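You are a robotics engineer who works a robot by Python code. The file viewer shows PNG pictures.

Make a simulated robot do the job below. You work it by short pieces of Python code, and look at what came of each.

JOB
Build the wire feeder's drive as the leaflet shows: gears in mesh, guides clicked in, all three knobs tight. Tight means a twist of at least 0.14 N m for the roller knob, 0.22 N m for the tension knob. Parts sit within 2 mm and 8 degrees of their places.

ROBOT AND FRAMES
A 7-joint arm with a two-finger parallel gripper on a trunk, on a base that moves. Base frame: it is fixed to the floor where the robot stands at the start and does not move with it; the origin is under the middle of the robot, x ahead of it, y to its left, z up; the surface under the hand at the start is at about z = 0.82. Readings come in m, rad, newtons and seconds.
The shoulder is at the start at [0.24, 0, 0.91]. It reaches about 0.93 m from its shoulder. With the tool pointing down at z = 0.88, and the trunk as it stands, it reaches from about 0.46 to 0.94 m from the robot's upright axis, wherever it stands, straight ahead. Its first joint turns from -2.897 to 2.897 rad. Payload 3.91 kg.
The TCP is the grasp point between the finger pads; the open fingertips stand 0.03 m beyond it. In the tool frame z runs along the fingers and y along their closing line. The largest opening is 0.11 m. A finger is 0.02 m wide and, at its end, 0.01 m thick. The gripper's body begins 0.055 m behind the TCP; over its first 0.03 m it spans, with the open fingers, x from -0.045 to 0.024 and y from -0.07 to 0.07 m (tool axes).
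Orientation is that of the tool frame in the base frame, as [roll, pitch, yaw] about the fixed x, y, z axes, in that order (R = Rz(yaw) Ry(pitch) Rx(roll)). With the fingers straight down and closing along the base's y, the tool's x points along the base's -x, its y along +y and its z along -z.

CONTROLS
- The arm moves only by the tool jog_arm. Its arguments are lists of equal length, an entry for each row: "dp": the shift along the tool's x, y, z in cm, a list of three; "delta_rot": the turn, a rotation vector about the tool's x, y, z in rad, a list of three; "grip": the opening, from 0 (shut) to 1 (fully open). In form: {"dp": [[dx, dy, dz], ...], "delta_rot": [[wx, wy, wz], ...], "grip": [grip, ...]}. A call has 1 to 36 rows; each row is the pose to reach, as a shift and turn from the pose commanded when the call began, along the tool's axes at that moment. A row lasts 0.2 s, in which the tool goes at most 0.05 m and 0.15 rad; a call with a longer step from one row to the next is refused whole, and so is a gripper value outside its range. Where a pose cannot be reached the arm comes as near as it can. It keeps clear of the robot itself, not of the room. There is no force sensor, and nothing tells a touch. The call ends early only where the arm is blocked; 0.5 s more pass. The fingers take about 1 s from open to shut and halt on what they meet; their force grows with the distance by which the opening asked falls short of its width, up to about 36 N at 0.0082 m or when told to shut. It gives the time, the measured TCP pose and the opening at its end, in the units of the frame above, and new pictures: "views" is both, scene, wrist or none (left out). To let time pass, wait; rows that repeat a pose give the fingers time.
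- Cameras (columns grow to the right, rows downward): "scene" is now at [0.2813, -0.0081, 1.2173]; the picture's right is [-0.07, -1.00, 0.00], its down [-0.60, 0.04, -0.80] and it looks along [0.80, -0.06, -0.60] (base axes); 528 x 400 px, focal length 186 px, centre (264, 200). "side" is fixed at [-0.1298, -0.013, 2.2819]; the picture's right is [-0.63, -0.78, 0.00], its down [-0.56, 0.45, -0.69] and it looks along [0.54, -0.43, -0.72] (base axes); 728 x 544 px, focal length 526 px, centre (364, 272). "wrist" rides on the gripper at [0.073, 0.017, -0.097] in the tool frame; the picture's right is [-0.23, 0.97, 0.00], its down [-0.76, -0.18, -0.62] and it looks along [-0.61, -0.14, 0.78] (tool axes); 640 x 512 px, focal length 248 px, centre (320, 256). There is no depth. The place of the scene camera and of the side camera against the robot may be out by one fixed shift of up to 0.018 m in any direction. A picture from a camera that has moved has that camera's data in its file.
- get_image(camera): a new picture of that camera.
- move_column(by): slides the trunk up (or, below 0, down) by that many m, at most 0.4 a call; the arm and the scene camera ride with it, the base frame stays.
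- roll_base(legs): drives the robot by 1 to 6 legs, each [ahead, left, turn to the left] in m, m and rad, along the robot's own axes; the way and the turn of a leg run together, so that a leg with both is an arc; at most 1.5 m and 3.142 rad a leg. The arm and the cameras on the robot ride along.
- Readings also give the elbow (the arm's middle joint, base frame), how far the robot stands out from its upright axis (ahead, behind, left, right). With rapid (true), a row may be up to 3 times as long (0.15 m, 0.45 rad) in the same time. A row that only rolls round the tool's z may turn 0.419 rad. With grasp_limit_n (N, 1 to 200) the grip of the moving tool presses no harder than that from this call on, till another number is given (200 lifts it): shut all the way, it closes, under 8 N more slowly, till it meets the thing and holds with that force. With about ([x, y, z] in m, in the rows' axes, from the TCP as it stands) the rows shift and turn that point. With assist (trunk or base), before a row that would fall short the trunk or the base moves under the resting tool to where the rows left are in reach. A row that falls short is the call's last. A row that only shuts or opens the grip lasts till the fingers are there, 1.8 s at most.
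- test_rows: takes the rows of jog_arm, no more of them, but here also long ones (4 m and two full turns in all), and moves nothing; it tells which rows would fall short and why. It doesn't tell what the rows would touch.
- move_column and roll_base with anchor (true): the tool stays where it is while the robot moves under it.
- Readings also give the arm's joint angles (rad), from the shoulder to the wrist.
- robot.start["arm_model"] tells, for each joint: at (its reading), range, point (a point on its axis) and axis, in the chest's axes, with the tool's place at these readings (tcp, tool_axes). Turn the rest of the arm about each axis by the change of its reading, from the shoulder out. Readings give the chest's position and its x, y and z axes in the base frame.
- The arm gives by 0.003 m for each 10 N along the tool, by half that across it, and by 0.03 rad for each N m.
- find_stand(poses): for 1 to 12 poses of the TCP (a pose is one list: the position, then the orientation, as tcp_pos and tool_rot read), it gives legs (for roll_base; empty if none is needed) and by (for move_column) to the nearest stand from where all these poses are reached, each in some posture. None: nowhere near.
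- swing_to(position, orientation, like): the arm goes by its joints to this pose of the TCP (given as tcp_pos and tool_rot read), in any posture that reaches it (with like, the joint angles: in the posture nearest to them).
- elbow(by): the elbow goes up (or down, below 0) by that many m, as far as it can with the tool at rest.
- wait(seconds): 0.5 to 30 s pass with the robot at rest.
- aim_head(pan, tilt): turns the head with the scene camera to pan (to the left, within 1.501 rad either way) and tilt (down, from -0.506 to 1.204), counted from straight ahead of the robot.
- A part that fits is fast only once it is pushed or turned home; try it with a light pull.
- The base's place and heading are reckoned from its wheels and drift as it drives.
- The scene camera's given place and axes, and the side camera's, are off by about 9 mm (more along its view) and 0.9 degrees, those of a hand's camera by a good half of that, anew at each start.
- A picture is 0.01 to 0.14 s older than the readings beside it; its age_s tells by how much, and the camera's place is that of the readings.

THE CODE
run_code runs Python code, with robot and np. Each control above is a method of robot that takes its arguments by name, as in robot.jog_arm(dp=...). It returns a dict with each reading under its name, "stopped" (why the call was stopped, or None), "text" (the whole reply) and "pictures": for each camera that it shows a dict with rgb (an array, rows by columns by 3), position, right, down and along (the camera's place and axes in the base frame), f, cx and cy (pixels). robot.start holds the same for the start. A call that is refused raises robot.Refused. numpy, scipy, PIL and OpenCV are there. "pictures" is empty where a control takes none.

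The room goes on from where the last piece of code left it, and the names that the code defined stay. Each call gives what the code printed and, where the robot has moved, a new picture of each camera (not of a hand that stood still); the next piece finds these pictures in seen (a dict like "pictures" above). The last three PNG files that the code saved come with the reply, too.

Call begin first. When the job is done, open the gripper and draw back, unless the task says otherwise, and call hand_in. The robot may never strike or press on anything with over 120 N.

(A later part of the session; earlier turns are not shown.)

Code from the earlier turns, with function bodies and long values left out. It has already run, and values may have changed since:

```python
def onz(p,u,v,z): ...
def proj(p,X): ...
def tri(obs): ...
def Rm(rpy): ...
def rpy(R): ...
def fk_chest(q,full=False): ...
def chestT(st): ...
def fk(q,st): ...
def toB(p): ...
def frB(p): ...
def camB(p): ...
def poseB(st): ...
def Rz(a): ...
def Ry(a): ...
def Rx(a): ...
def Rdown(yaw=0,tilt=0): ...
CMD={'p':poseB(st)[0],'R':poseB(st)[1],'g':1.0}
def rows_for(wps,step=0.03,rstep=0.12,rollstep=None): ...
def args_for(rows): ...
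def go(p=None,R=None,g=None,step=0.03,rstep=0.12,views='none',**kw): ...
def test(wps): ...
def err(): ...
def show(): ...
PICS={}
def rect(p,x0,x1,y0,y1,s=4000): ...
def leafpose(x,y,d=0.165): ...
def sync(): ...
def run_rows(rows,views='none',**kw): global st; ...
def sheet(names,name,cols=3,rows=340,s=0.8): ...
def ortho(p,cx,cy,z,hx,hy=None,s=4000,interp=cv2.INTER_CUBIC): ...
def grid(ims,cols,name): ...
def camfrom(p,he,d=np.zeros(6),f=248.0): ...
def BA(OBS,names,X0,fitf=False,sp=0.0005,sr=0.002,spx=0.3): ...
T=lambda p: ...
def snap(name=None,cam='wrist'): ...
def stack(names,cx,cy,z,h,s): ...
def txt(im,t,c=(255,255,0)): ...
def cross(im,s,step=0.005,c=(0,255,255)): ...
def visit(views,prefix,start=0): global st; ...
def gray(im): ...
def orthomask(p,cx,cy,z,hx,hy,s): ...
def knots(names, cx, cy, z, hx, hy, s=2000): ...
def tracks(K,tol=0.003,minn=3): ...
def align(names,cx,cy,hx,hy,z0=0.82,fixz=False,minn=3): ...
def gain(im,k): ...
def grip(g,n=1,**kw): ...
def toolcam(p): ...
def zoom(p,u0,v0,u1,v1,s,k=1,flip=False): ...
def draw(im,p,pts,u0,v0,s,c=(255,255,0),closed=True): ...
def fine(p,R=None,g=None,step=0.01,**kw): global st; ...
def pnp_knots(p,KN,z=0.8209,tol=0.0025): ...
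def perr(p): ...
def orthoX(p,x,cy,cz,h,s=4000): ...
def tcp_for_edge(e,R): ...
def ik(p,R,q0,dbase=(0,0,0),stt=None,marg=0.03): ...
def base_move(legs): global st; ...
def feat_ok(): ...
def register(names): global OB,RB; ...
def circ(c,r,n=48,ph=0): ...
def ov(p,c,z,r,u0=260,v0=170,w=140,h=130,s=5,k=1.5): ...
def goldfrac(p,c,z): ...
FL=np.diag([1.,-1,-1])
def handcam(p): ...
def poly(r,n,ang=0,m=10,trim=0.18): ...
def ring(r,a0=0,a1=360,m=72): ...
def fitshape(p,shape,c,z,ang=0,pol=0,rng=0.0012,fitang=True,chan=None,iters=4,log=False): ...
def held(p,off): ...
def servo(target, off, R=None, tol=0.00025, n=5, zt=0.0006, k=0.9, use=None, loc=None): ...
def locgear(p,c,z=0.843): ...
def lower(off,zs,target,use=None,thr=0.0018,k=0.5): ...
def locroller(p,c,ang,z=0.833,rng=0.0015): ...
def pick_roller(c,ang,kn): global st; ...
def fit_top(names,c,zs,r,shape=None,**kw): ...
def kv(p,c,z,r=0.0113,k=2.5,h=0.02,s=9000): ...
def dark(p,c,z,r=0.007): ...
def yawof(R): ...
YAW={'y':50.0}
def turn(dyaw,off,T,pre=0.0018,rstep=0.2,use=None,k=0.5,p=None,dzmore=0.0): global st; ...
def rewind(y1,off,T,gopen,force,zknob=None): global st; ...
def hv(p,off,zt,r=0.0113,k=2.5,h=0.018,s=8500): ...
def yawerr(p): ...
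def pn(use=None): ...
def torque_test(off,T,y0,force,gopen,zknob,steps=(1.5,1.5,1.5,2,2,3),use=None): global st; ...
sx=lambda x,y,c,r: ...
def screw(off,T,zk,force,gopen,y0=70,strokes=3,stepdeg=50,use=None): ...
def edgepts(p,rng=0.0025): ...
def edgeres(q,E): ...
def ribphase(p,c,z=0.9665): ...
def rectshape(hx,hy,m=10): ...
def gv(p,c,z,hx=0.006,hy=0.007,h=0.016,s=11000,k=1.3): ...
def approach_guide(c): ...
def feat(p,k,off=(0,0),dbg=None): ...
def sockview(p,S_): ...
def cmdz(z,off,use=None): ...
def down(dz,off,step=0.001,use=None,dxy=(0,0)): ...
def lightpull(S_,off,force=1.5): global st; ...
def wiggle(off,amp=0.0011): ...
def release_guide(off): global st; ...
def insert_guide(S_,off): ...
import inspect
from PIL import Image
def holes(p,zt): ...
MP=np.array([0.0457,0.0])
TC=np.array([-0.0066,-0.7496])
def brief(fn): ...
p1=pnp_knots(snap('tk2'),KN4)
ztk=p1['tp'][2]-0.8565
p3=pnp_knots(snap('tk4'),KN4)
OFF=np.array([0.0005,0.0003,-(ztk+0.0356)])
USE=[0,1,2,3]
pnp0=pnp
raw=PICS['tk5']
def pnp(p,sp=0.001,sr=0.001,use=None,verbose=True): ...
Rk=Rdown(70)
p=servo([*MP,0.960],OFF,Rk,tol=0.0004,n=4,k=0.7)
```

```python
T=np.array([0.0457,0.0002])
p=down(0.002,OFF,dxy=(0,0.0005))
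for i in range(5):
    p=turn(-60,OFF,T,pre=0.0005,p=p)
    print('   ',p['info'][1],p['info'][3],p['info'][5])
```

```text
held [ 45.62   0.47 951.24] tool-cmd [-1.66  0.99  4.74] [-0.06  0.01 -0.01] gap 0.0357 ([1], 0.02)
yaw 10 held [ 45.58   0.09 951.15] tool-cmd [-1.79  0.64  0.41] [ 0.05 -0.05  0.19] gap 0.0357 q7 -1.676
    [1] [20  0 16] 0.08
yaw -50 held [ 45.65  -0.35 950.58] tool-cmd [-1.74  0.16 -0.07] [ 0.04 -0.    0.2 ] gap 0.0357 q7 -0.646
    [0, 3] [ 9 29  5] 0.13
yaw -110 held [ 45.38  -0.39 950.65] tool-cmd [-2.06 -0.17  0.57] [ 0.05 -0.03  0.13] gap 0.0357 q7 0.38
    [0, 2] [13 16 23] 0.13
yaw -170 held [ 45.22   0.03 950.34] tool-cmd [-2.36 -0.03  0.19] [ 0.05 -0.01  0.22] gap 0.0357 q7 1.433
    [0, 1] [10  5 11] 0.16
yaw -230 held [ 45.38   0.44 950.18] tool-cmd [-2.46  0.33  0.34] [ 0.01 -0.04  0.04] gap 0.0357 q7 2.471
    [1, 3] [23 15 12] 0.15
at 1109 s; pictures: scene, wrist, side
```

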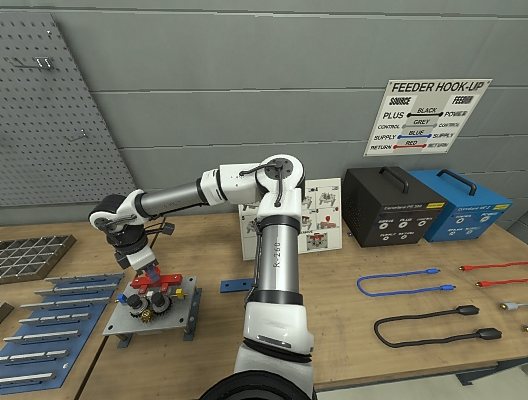

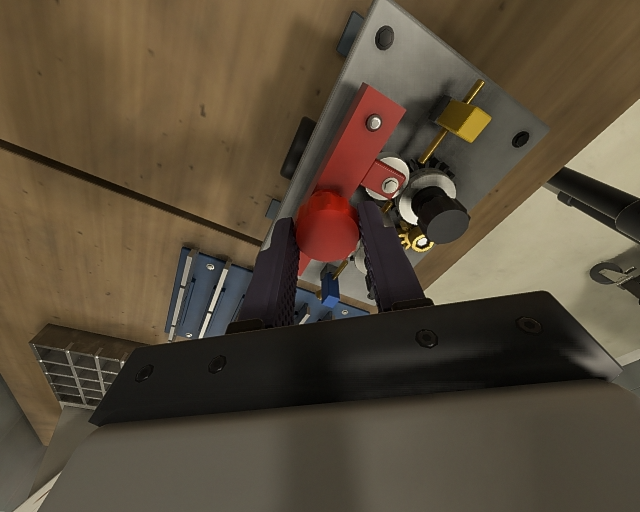

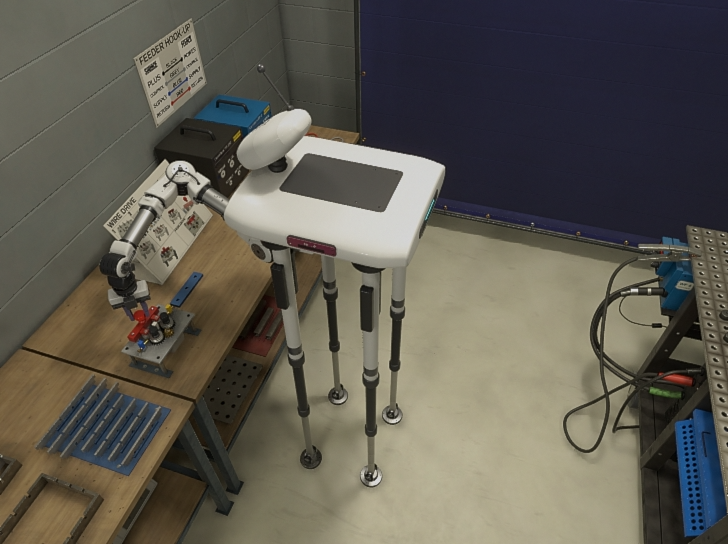

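```python
T=np.array([0.0455,0.0001])
for s in range(2):
    p=rewind(70,OFF,T,0.44,16)
    print('held',np.round(held(p,OFF)*1000,2))
    for i in range(3):
        p=turn(-100,OFF,T,pre=0.0003,p=p)
        print('   ',p['info'][1],p['info'][3],p['info'][5])
    print(fitshape(handcam(p),ring(0.0169),(0.0005,0.0003),-ztk,pol=0,fitang=False,log=True,rng=0.0012))
```

```text
regrasp err [ 0.79 -0.24 -1.13]
 regrasp err [-0.09 -0.01  0.07]
held [ 45.66   0.53 950.29]
yaw -30 held [ 45.67  -0.35 949.83] tool-cmd [-1.55 -0.53 -0.15] [ 0.1  -0.14 -0.21] gap 0.0363 q7 -0.96
    [0, 3] [12 22 10] 0.14
yaw -130 held [ 45.27  -0.27 949.33] tool-cmd [-1.75 -0.51 -0.2 ] [-0.08  0.   -0.12] gap 0.0363 q7 0.77
    [0, 1, 2, 3] [10 11 23] 0.11
yaw -230 held [ 45.33   0.44 949.12] tool-cmd [-1.81 -0.08  0.09] [ 0.02 -0.01 -0.03] gap 0.0363 q7 2.477
    [1, 3] [23 15 12] 0.15
{'c': array([0.0006, 0.0003]), 'ang': 0.0, 'grow': np.float64(0.02), 'res': 0.101}
 regrasp err [ 0.47  0.62 -1.13]
 regrasp err [-0.6   0.64 -0.6 ]
held [ 45.47  -0.28 948.66]
yaw -30 held [ 45.18   0.04 948.17] tool-cmd [-1.83  0.25 -0.2 ] [ 0.11  0.28 -0.07] gap 0.0362 q7 -0.969
    [0, 3] [12 22 10] 0.13
yaw -130 held [ 45.56   0.18 947.78] tool-cmd [-1.78  0.38 -0.09] [ 0.1   0.08 -0.24] gap 0.0362 q7 0.768
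    [0, 1, 2, 3] [ 9  9 23] 0.11
yaw -230 held [ 45.76   0.03 947.52] tool-cmd [-1.65  0.31  0.04] [ 0.05 -0.04 -0.21] gap 0.0362 q7 2.482
    [1, 3] [23 15 11] 0.13
{'c': array([-0.0004,  0.0004]), 'ang': 0.0, 'grow': np.float64(0.13), 'res': 0.101}
at 1145 s; pictures: scene, wrist, side
```

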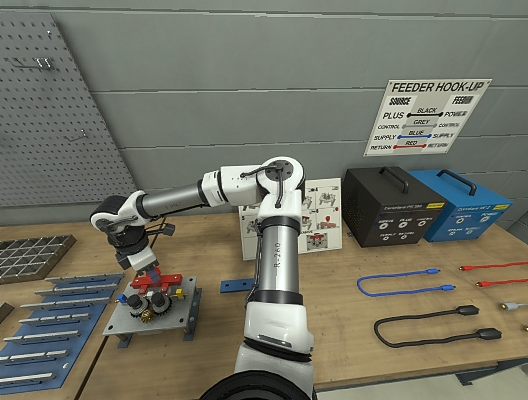

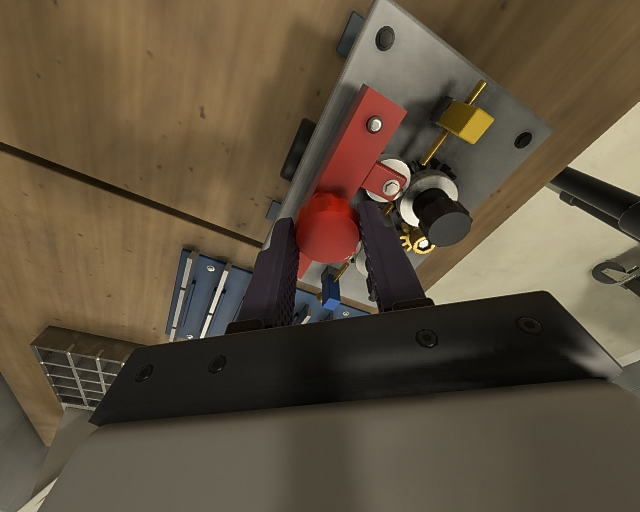

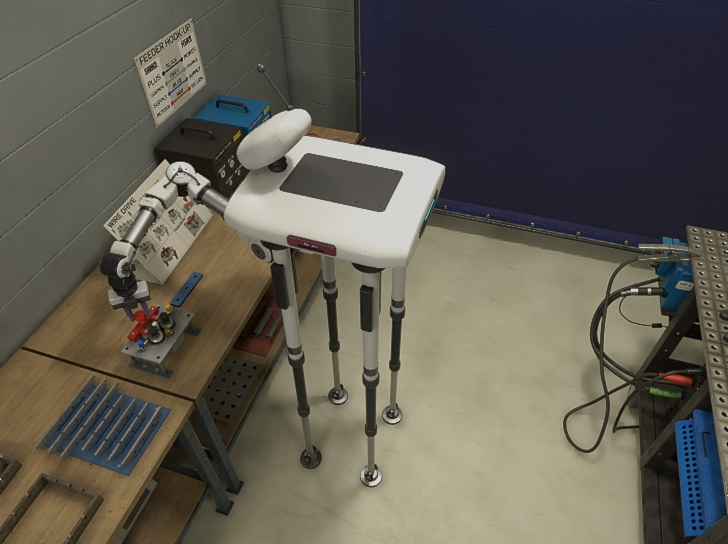

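```python
p=rewind(70,OFF,T,0.44,16,zknob=0.9481)
print('held',np.round(held(p,OFF)*1000,2))
ims=[]
p=turn(-80,OFF,T,pre=0.0,p=p)
p=turn(-70,OFF,T,pre=0.0,p=p); ims.append(np.array(hv(p,OFF,ztk,r=0.0169,k=1.3,h=0.024,s=6000)))
for i in range(7):
    p=turn(-8,OFF,T,pre=0.0,p=p,rstep=0.05)
    ims.append(np.array(hv(p,OFF,ztk,r=0.0169,k=1.3,h=0.024,s=6000)))
    if yawerr(p)>0.55: break
while len(ims)%4: ims.append(ims[0]*0)
Image.fromarray(np.vstack([np.hstack(ims[i:i+4]) for i in range(0,len(ims),4)]).astype(np.uint8)).save('o1.png')
```

```text
regrasp err [ 0.26  0.14 -1.59]
 regrasp err [-0.76  0.2  -0.14]
held [ 45.51   0.22 947.8 ]
yaw -10 held [ 45.68  -0.05 947.25] tool-cmd [-2.    0.63 -0.55] [-0.02  0.1   0.03] gap 0.036 q7 -1.314
yaw -80 held [ 45.41  -0.3  947.33] tool-cmd [-2.32  0.46  0.08] [-0.2  -0.05 -0.33] gap 0.036 q7 -0.093
yaw -88 held [ 45.42  -0.33 947.14] tool-cmd [-2.28  0.18 -0.19] [-0.15  0.03 -0.02] gap 0.036 q7 0.04
yaw -96 held [ 45.38  -0.31 947.1 ] tool-cmd [-2.3   0.04 -0.04] [-0.21  0.1  -0.06] gap 0.036 q7 0.178
yaw -104 held [ 45.49  -0.29 947.05] tool-cmd [-2.2  -0.15 -0.05] [-0.19  0.15  0.2 ] gap 0.036 q7 0.312
yaw -112 held [ 45.35  -0.27 947.07] tool-cmd [-2.35 -0.34  0.02] [-0.18  0.14 -0.06] gap 0.036 q7 0.454
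yaw -120 held [ 45.38  -0.26 947.16] tool-cmd [-2.38 -0.5   0.1 ] [-0.21  0.17 -0.02] gap 0.036 q7 0.595
yaw -128 held [ 45.23  -0.16 946.88] tool-cmd [-2.5  -0.59 -0.28] [-0.18  0.26  0.23] gap 0.036 q7 0.728
yaw -136 held [ 45.25  -0.18 946.94] tool-cmd [-2.53 -0.79  0.06] [-0.13  0.36  0.25] gap 0.036 q7 0.864
at 1170 s; pictures: scene, wrist, side, o1.png
```

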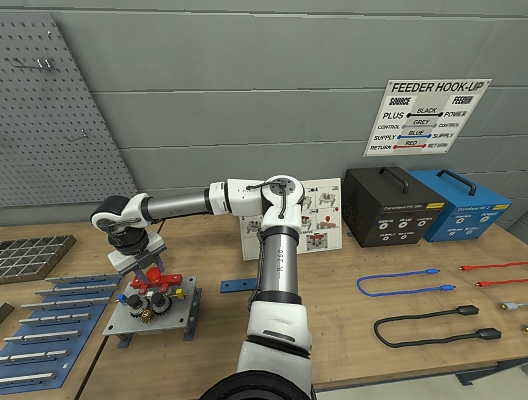

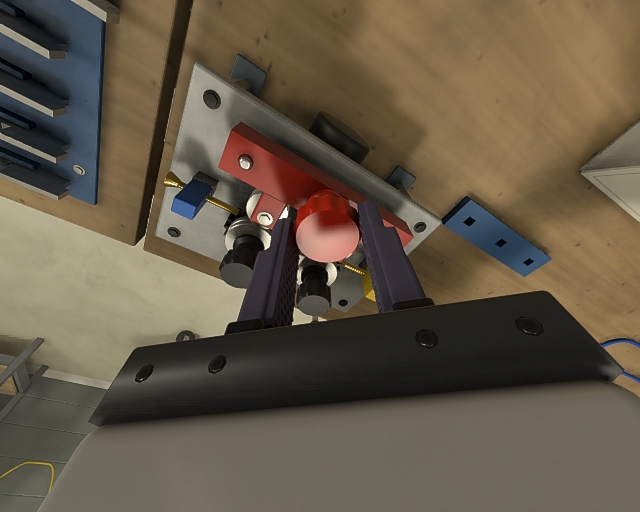

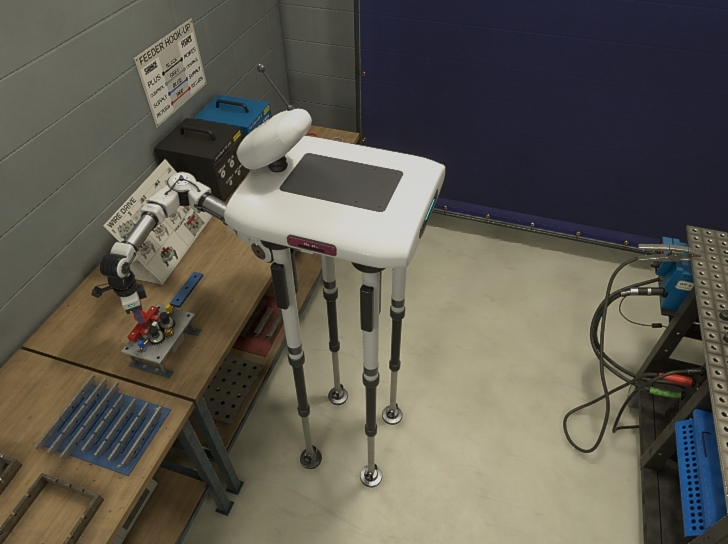

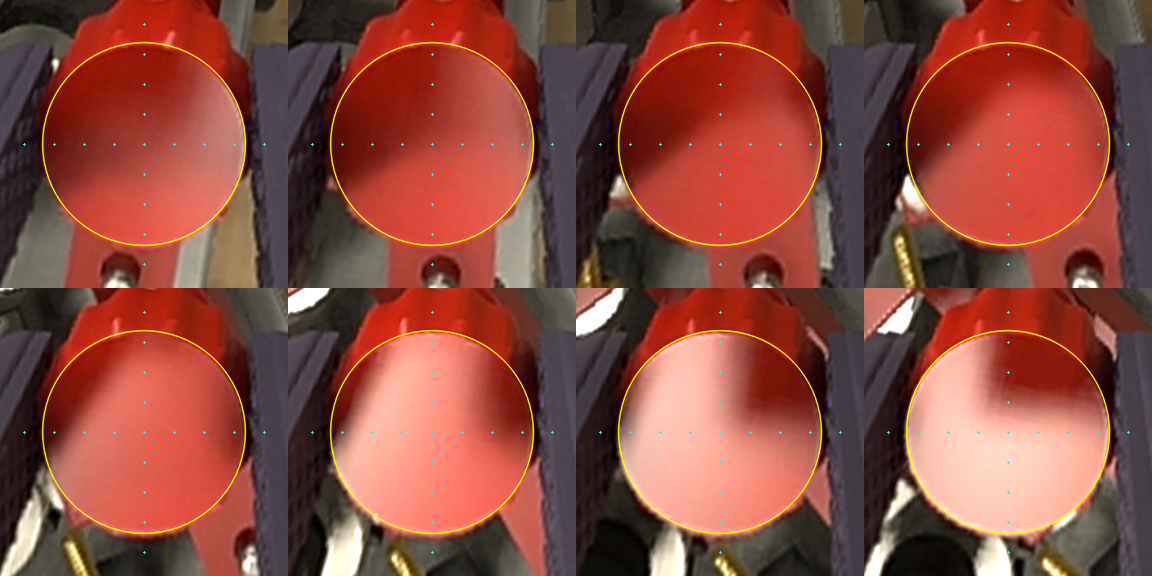

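```python
def rot_only(d,off=OFF):
    hc=CMD['p']+CMD['R']@FL@np.array(off)
    YAW['y']+=d; R=Rdown(YAW['y'])
    go(hc-R@FL@np.array(off),R,rstep=0.03); st=robot.wait(seconds=0.5)
    p=pn(); print('yaw',YAW['y'],'lag',round(yawerr(p),2),'gap',st['finger_gap'],'held',np.round(held(p,off)*1000,2)); return p
ims=[]
for i in range(4):
    p=rot_only(-4)
    ims.append(np.array(hv(p,OFF,ztk,r=0.0169,k=1.3,h=0.028,s=6500)))
    if yawerr(p)>0.65: break
Image.fromarray(np.hstack(ims).astype(np.uint8)).save('o1.png')
```

```text
yaw -140 lag 0.3 gap 0.036 held [ 45.22  -0.23 946.98]
yaw -144 lag -0.22 gap 0.036 held [ 45.23  -0.3  947.08]
yaw -148 lag -0.15 gap 0.036 held [ 45.28  -0.09 946.85]
yaw -152 lag -0.01 gap 0.036 held [ 45.21  -0.06 946.89]
at 1176 s; pictures: scene, wrist, side, o1.png
```

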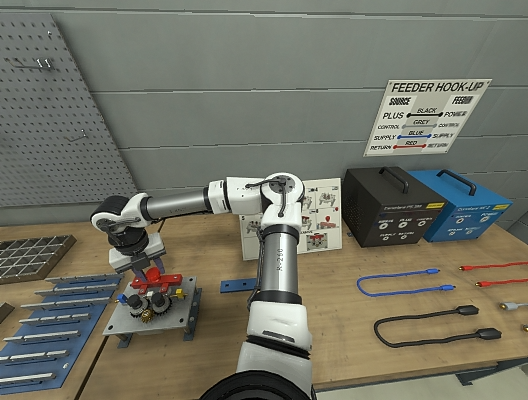

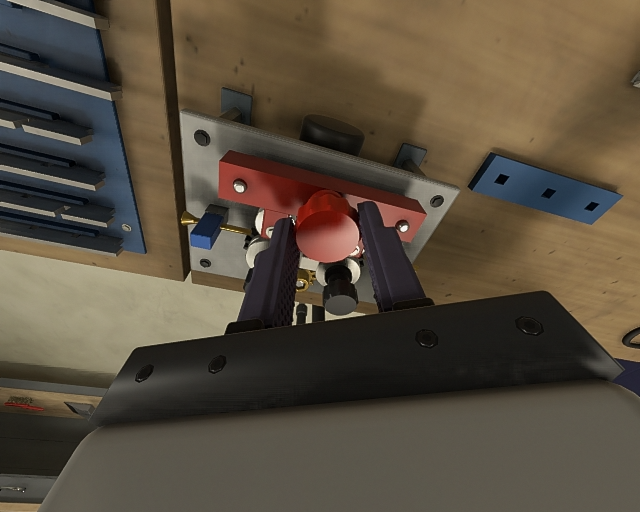

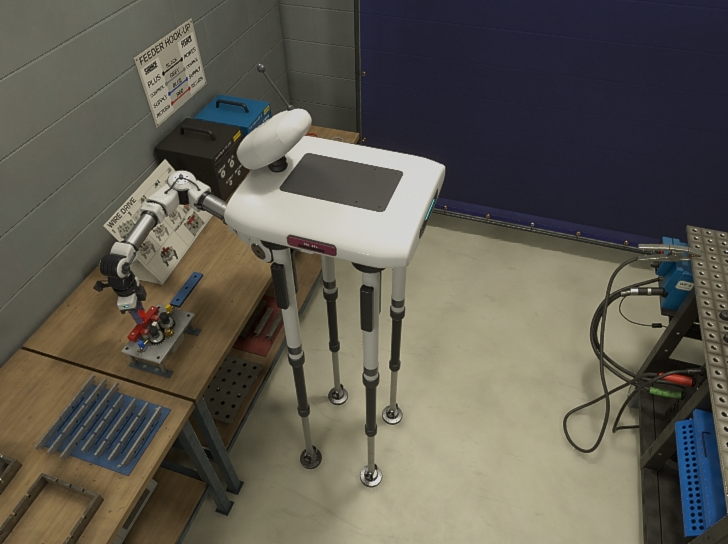

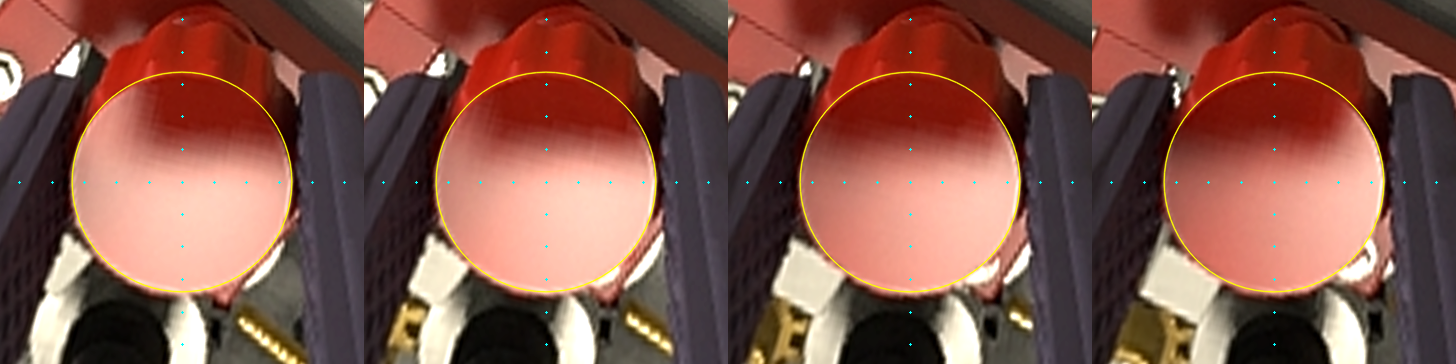

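```python
ims=[]
for i in range(12):
    p=rot_only(-6)
    ims.append(np.array(hv(p,OFF,ztk,r=0.0169,k=1.3,h=0.028,s=6500)))
    if yawerr(p)>0.6: break
while len(ims)%4: ims.append(ims[0]*0)
Image.fromarray(np.vstack([np.hstack(ims[i:i+4]) for i in range(0,len(ims),4)]).astype(np.uint8)).save('o1.png')
```

```text
yaw -158 lag 0.15 gap 0.036 held [ 45.43  -0.01 946.84]
yaw -164 lag 0.21 gap 0.036 held [ 45.39  -0.05 946.86]
yaw -170 lag -0.03 gap 0.036 held [ 45.44  -0.03 946.75]
yaw -176 lag 0.17 gap 0.036 held [ 45.35   0.15 946.69]
yaw -182 lag 0.09 gap 0.036 held [ 45.4    0.19 946.72]
yaw -188 lag -0.12 gap 0.036 held [ 45.5    0.16 946.66]
yaw -194 lag -0.04 gap 0.036 held [ 45.46   0.35 946.88]
yaw -200 lag 0.34 gap 0.036 held [ 45.34   0.32 946.67]
yaw -206 lag 0.24 gap 0.036 held [ 45.45   0.31 946.62]
yaw -212 lag 0.03 gap 0.036 held [ 45.4    0.33 946.65]
yaw -218 lag 0.26 gap 0.036 held [ 45.43   0.12 946.63]
yaw -224 lag 0.14 gap 0.036 held [ 45.51   0.22 946.7 ]
at 1194 s; pictures: scene, wrist, side, o1.png
```

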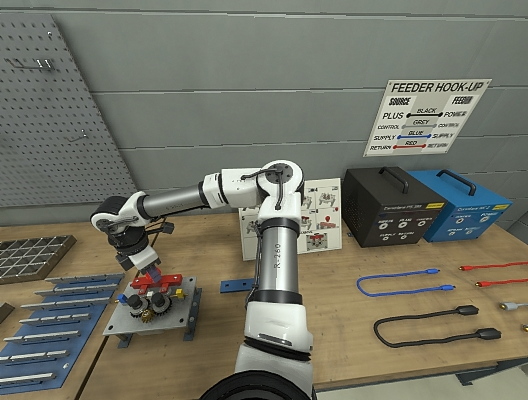

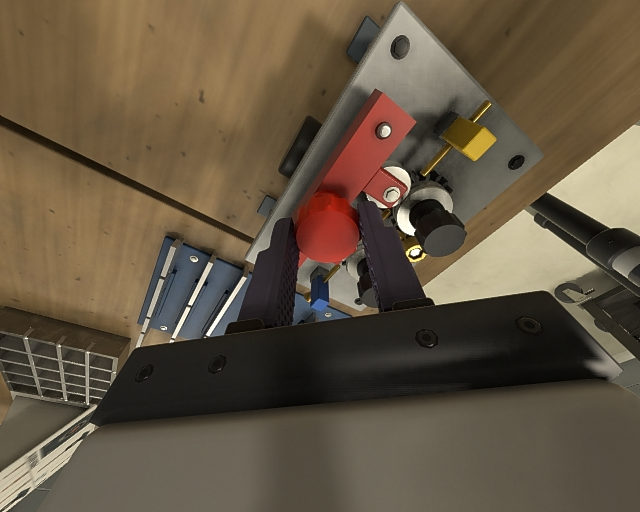

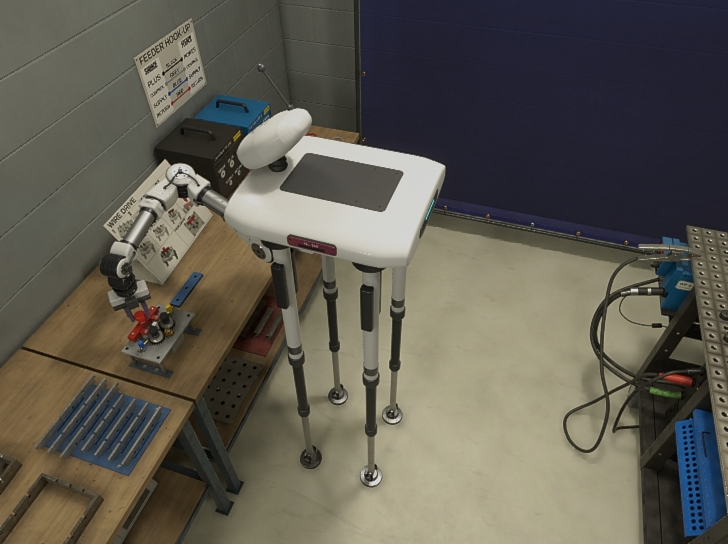

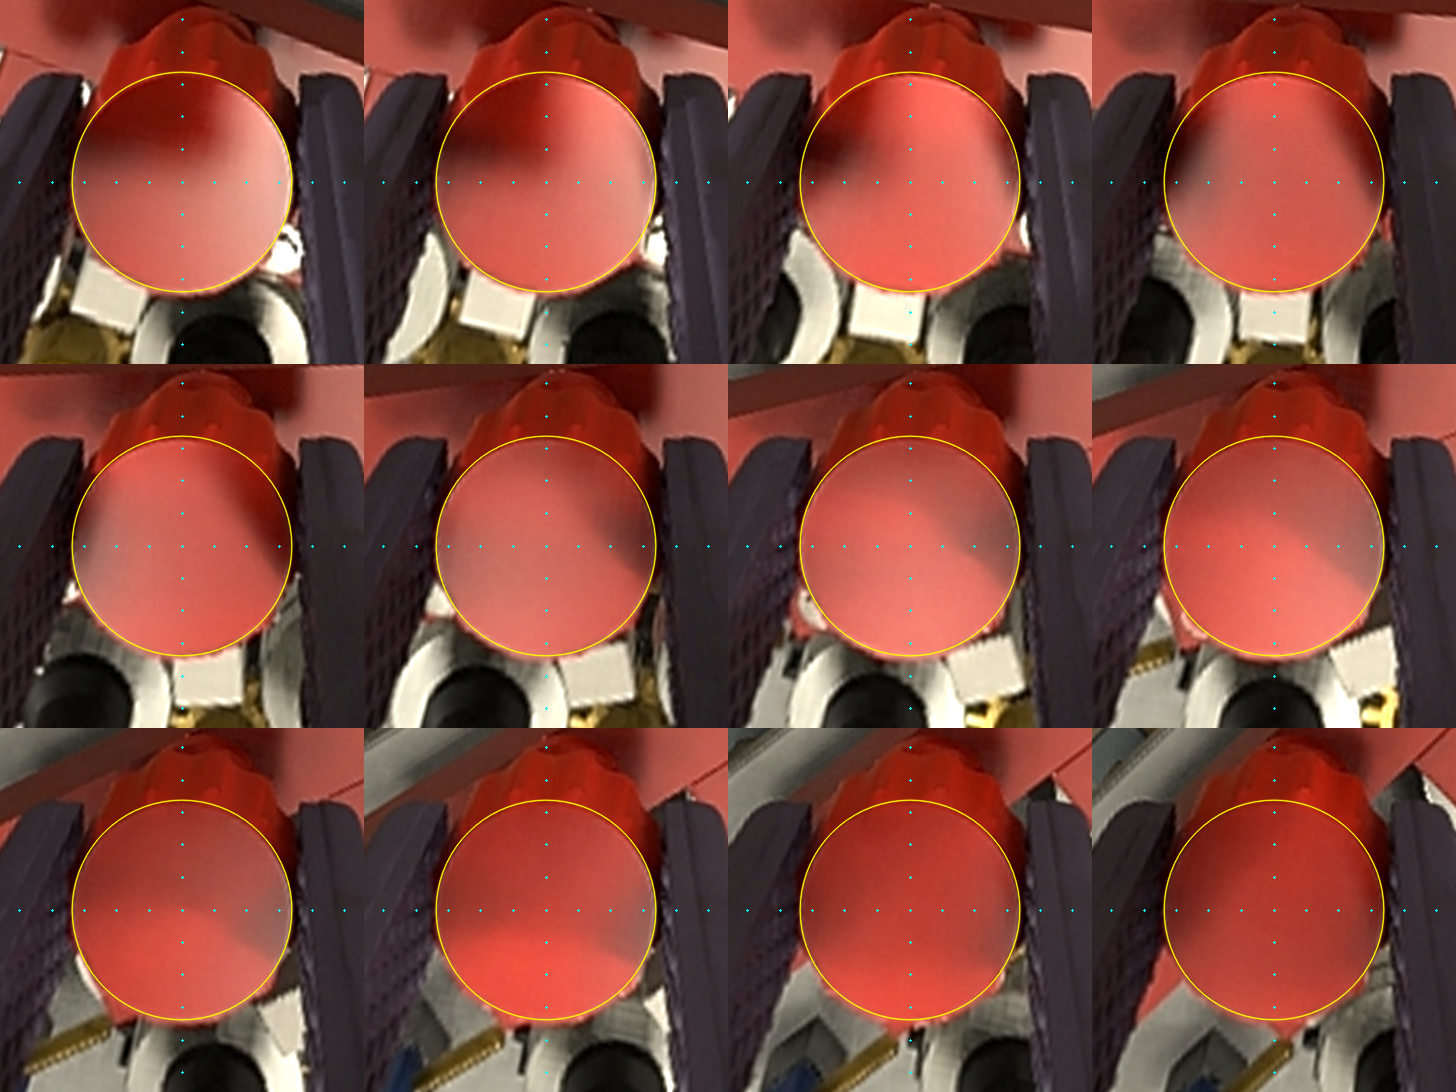

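```python
p=rewind(46,OFF,T,0.44,16,zknob=0.9471)
print('held',np.round(held(p,OFF)*1000,2),'lag',yawerr(p))
ims=[]
for i in range(16):
    p=rot_only(-10)
    ims.append(np.array(hv(p,OFF,ztk,r=0.0169,k=1.3,h=0.028,s=5500)))
    if yawerr(p)>0.6: break
while len(ims)%4: ims.append(ims[0]*0)
Image.fromarray(np.vstack([np.hstack(ims[i:i+4]) for i in range(0,len(ims),4)]).astype(np.uint8)).save('o1.png')
```

```text
regrasp err [ 1.29  1.53 -1.31]
 regrasp err [ 0.26  0.48 -0.35]
held [ 46.05   0.31 946.74] lag -0.0034619434648619453
yaw 36 lag 0.15 gap 0.0361 held [ 46.16   0.2  946.67]
yaw 26 lag 0.24 gap 0.0361 held [ 46.2    0.12 946.64]
yaw 16 lag 0.13 gap 0.0361 held [ 46.27  -0.02 946.76]
yaw 6 lag 0.26 gap 0.0361 held [ 45.93   0.11 946.89]
yaw -4 lag 0.27 gap 0.0361 held [ 46.15   0.08 946.48]
yaw -14 lag 0.15 gap 0.0361 held [ 46.03  -0.15 946.54]
yaw -24 lag 0.13 gap 0.0361 held [ 45.98  -0.35 946.58]
yaw -34 lag 0.14 gap 0.0361 held [ 45.85  -0.51 946.54]
yaw -44 lag 0.28 gap 0.0361 held [ 45.9   -0.58 946.39]
yaw -54 lag 0.14 gap 0.0361 held [ 45.73  -0.64 946.4 ]
yaw -64 lag 1.53 gap 0.0361 held [ 47.57   0.33 949.93]
at 1225 s; pictures: scene, wrist, side, o1.png
```

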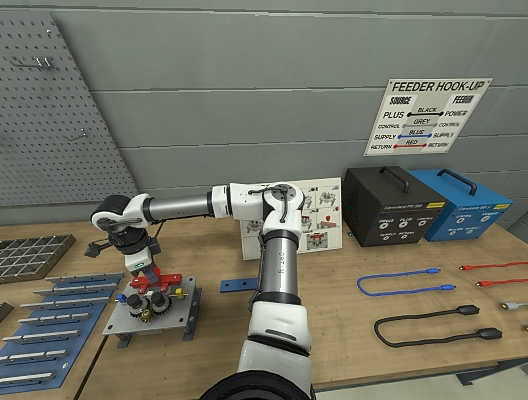

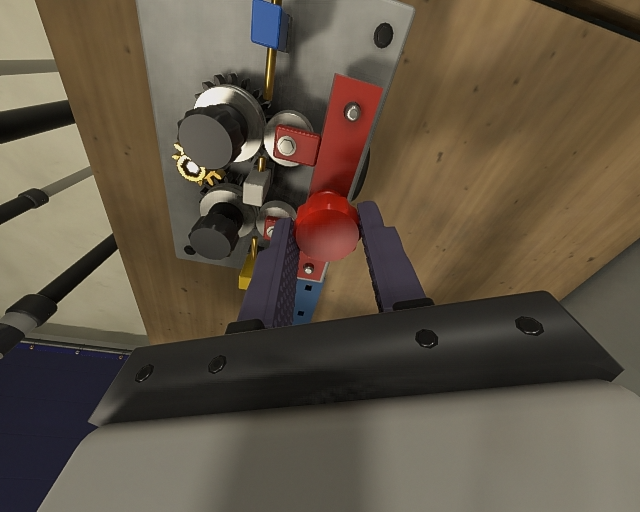

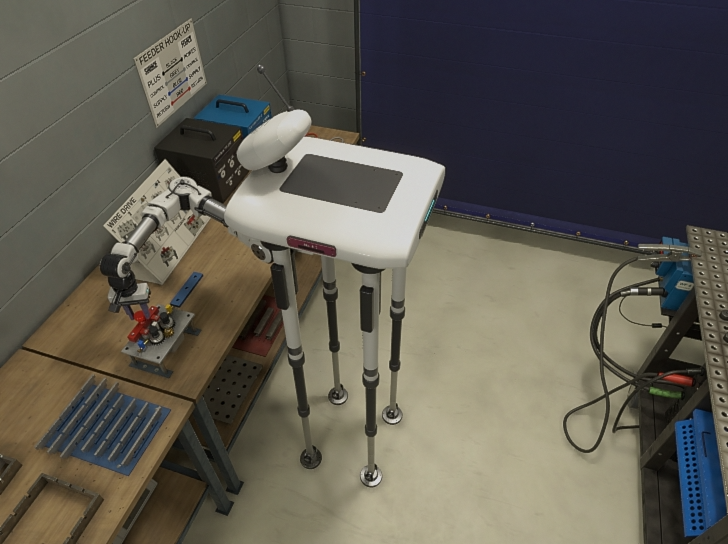

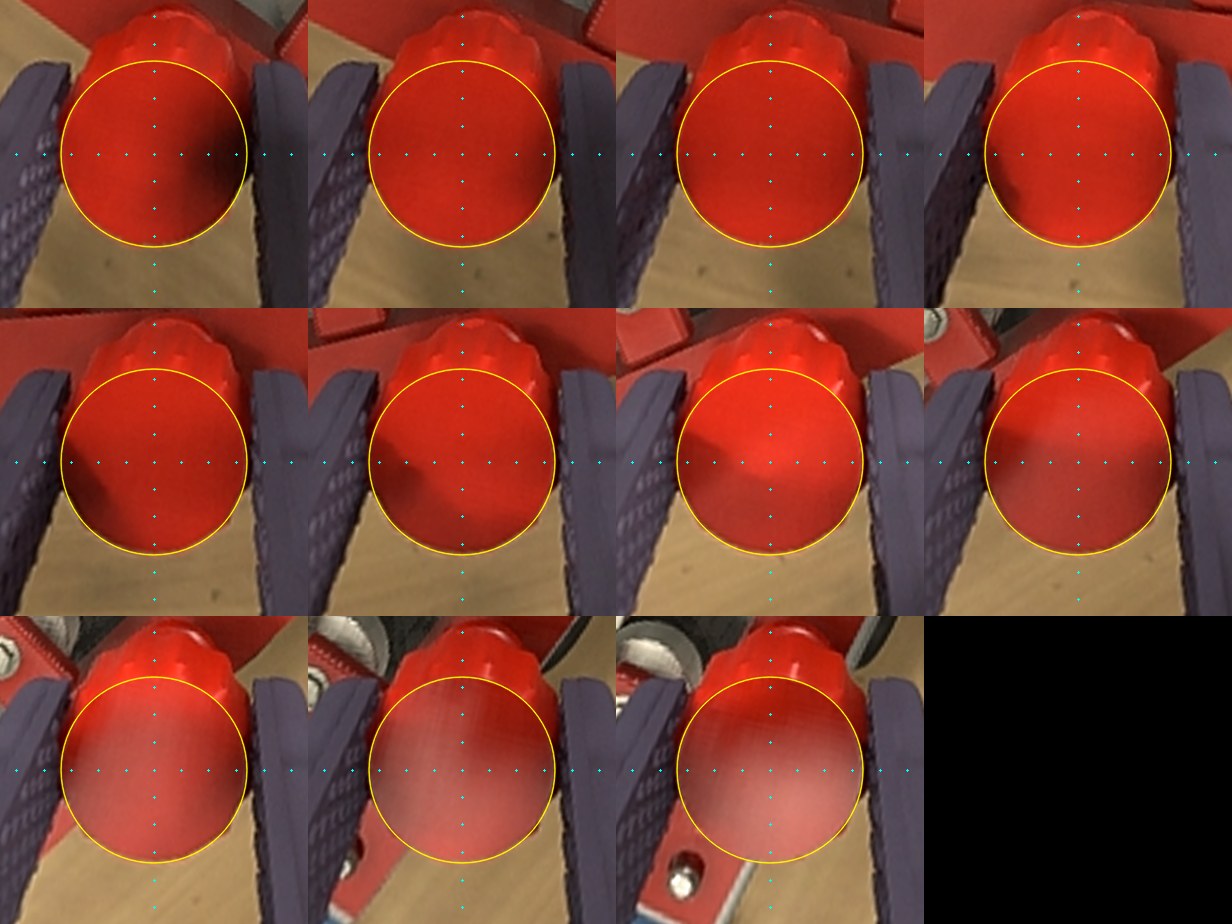

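```python
print(p['info'])
r=snap('s'); print('raw lag',yawerr(r), np.round((r['tp']-CMD['p'])*1000,2))
for u in [[0],[3],[0,3]]:
    q=pnp0(r,sr=0.003,use=u); print(np.round(held(q,OFF)*1000,2), yawerr(q))
q=pnp(r); print(np.round(held(q,OFF)*1000,2), yawerr(q))
st=robot.wait(seconds=0.5); print(st.keys()); print(st['tool_rot'],st['joint angles'])
```

```text
('feat', [0, 1], 'edge', array([ 0, 33,  0]), 'rms', 0.23, 'd', array([1.17, 4.03, 4.02]))
raw lag 0.38103223520879165 [-0.48 -1.46 -2.27]
feat [0] edge [ 1 34  0] rms 0.0 d [-0.67  1.27  0.72]
[ 45.74  -0.69 946.6 ] 0.34879363241623124
feat [] edge [ 1 34  0] rms 0.3 d [-0.52  1.03  0.94]
[ 45.88  -0.89 946.82] 0.3049906835478698
feat [0] edge [ 1 34  0] rms 0.0 d [-0.67  1.27  0.72]
[ 45.74  -0.69 946.6 ] 0.34879363241623124
feat [0] edge [ 1 34  0] rms 0.0 d [-0.69  1.25  0.79]
[ 45.74  -0.7  946.67] 0.37033352965794886
dict_keys(['stopped', 'text', 'time', 'tcp_pos', 'tool_rot', 'finger_gap', 'joint angles', 'elbow', 'trunk travel left (down, up)', 'robot x, y, heading', 'stands out', 'chest position', 'chest axes', 'head pan, tilt', 'pictures'])
[-3.141, -0.002, 2.644] [0.304, 1.719, -1.524, 1.97, -1.414, 1.557, -0.384]
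at 1225 s; pictures: scene, wrist, side
```

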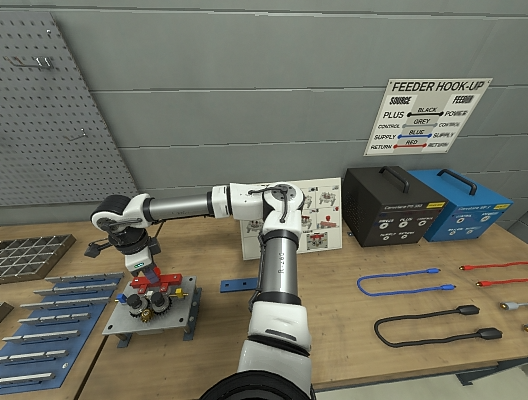

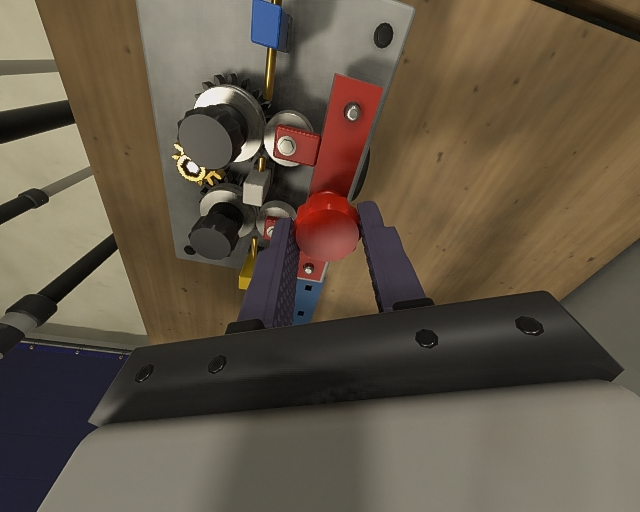

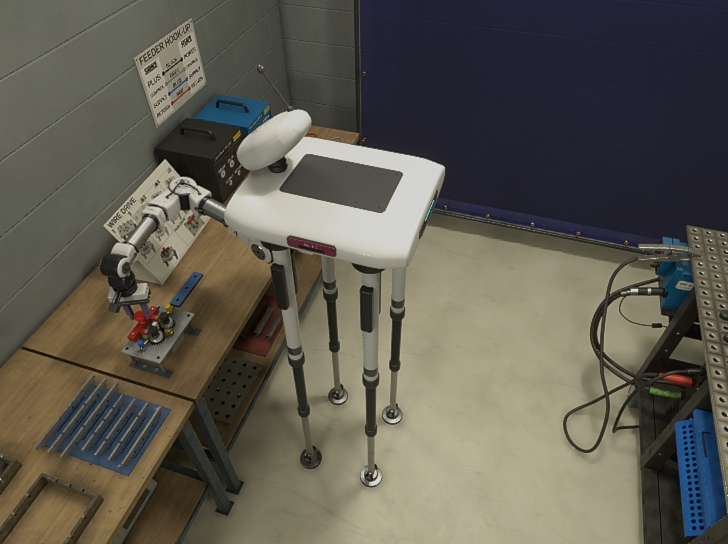

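```python
def rot_only(d,off=OFF,use=None):
    hc=CMD['p']+CMD['R']@FL@np.array(off)
    YAW['y']+=d; R=Rdown(YAW['y'])
    go(hc-R@FL@np.array(off),R,rstep=0.03); st=robot.wait(seconds=0.5)
    r=snap('s'); p=pnp(r,sr=0.003,use=use,verbose=False); p['rawlag']=yawerr(r)
    print('yaw',YAW['y'],'lag',round(yawerr(p),2),'raw',round(yawerr(r),2),'gap',st['finger_gap'],'held',np.round(held(p,off)*1000,2),p['info'][1]); return p
ims=[]
for i in range(12):
    p=rot_only(-8,use=[0,2] if YAW['y']>-125 else [0,1,2])
    ims.append(np.array(hv(p,OFF,ztk,r=0.0169,k=1.3,h=0.028,s=5500)))
    if min(yawerr(p),p['rawlag'])>0.65: break
while len(ims)%4: ims.append(ims[0]*0)
Image.fromarray(np.vstack([np.hstack(ims[i:i+4]) for i in range(0,len(ims),4)]).astype(np.uint8)).save('o1.png')
```

```text
yaw -72 lag 0.32 raw 0.28 gap 0.0361 held [ 45.63  -0.66 946.62] [0]
yaw -80 lag 0.12 raw 0.23 gap 0.0361 held [ 45.51  -0.58 946.24] [0, 2]
yaw -88 lag 0.11 raw 0.05 gap 0.0361 held [ 45.41  -0.6  946.25] [0, 2]
yaw -96 lag 0.18 raw 0.19 gap 0.0361 held [ 45.34  -0.57 946.25] [0, 2]
yaw -104 lag 0.17 raw 0.18 gap 0.0361 held [ 45.32  -0.61 946.3 ] [0, 2]
yaw -112 lag 0.19 raw 0.16 gap 0.0361 held [ 45.19  -0.6  946.23] [0, 2]
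yaw -120 lag 0.24 raw 0.19 gap 0.0361 held [ 45.11  -0.54 946.29] [0, 2]
yaw -128 lag 0.15 raw 0.18 gap 0.0361 held [ 45.03  -0.56 946.38] [0, 2]
yaw -136 lag 0.24 raw 0.24 gap 0.0361 held [ 44.93  -0.46 946.29] [0, 2]
yaw -144 lag 0.42 raw 0.44 gap 0.0361 held [ 44.98  -0.54 946.43] [0]
yaw -152 lag 0.22 raw 0.21 gap 0.0361 held [ 44.8   -0.21 946.11] [0]
yaw -160 lag 0.19 raw 0.12 gap 0.0361 held [ 44.96  -0.32 946.36] [0]
at 1246 s; pictures: scene, wrist, side, o1.png
```

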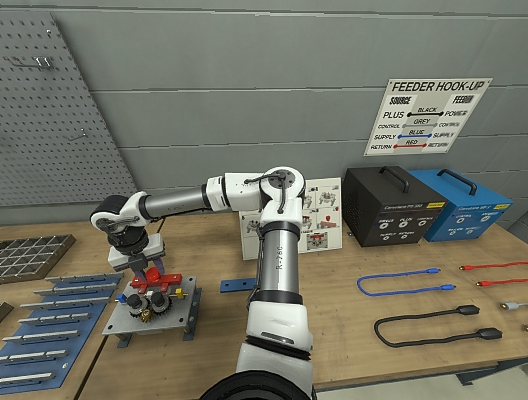

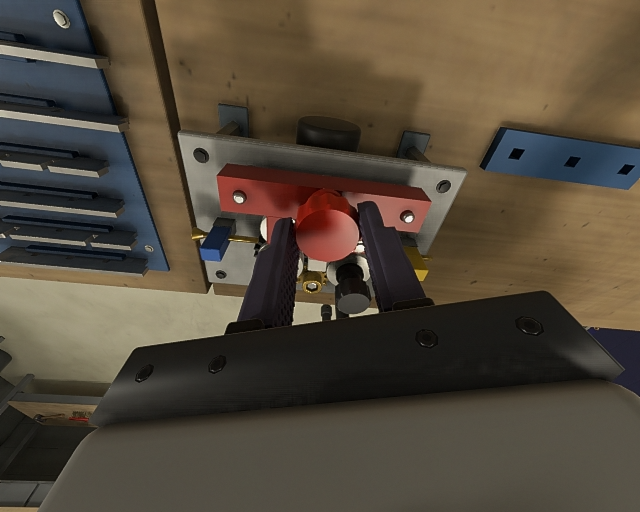

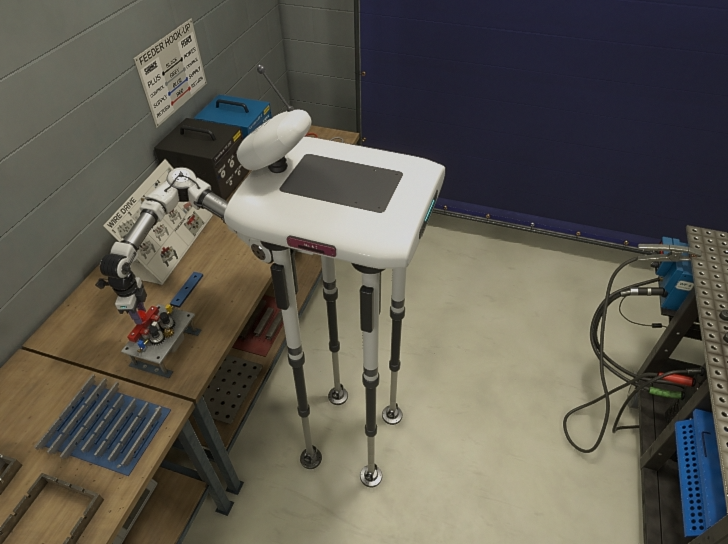

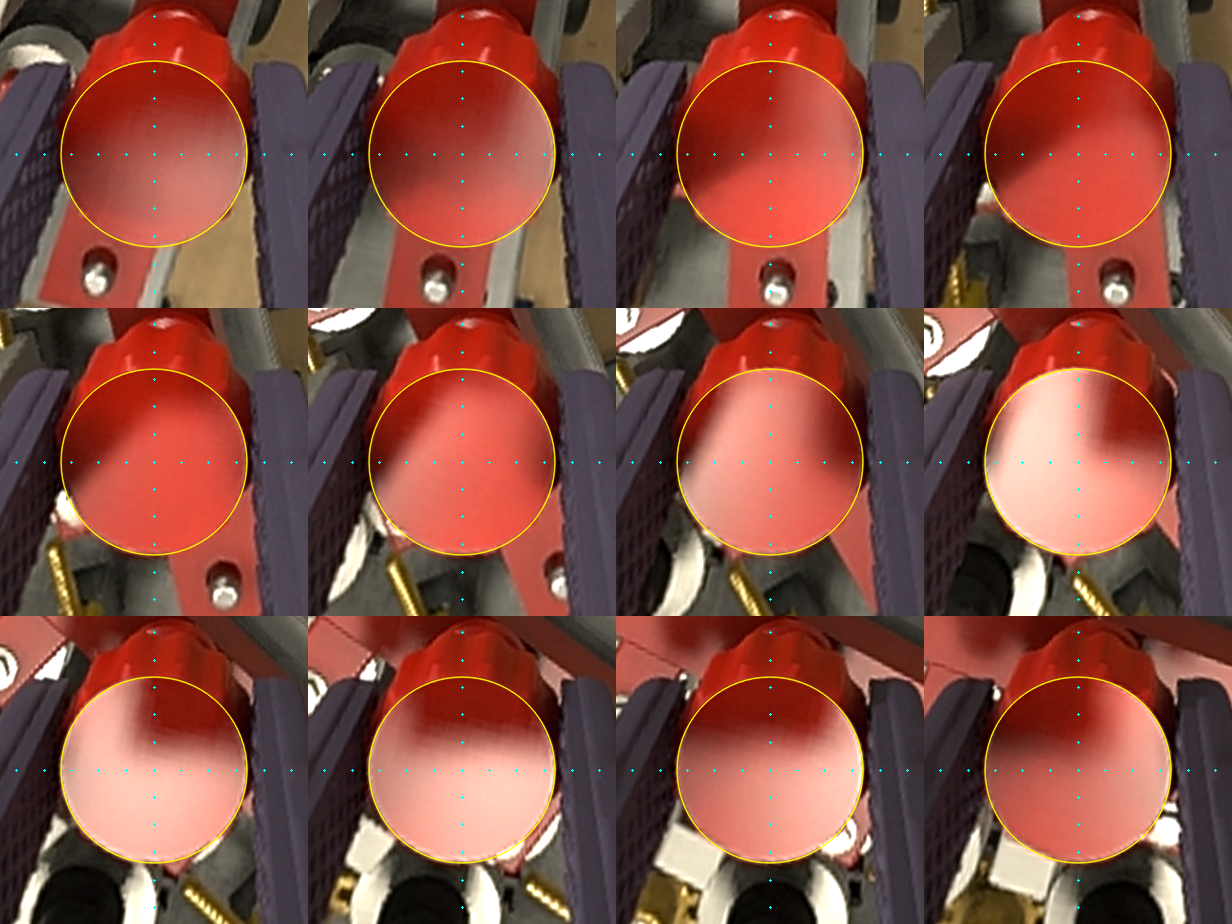

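```python
def lagnow(use,n=3):
    L=[];Rw=[]
    for i in range(n):
        r=snap('s'); q=pnp(r,sr=0.003,use=use,verbose=False); L.append(yawerr(q)); Rw.append(yawerr(r))
    st=robot.wait(seconds=0.5)
    return round(float(np.mean(L)),3),round(float(np.mean(Rw)),3),st['joint angles'][6],st['tool_rot'][2],q
def twist(use):
    a=lagnow(use); grip(0.44,n=2); robot.wait(seconds=0.5); b=lagnow(use)
    print('shut',a[:4],'open',b[:4],'-> N m',round(np.radians(a[0]-b[0])/0.03,3),round(np.radians(a[1]-b[1])/0.03,3))
    return a[4],b[4]
a,b=twist([0,1])
print(np.round(held(a,OFF)*1000,2),np.round(held(b,OFF)*1000,2),a['info'],b['info'])
Image.fromarray(np.array(zoom(b,230,130,430,300,5))).save('o1.png') if False else Image.fromarray(b['rgb'][130:320,200:460]).resize((1300,950),Image.BICUBIC).save('o1.png')
```

```text
shut (0.187, 0.124, 1.271, 0.966) open (0.258, 0.285, 1.269, 0.966) -> N m -0.041 -0.094
[ 44.92  -0.3  946.33] [ 45.25   0.31 946.61] ('feat', [0], 'edge', array([ 4,  6, 15]), 'rms', 0.02, 'd', array([-0.29, -0.59, -0.57])) ('feat', [0], 'edge', array([ 4, 10, 15]), 'rms', 0.0, 'd', array([-0.46,  0.1 ,  1.32]))
at 1250 s; pictures: scene, wrist, side, o1.png
```

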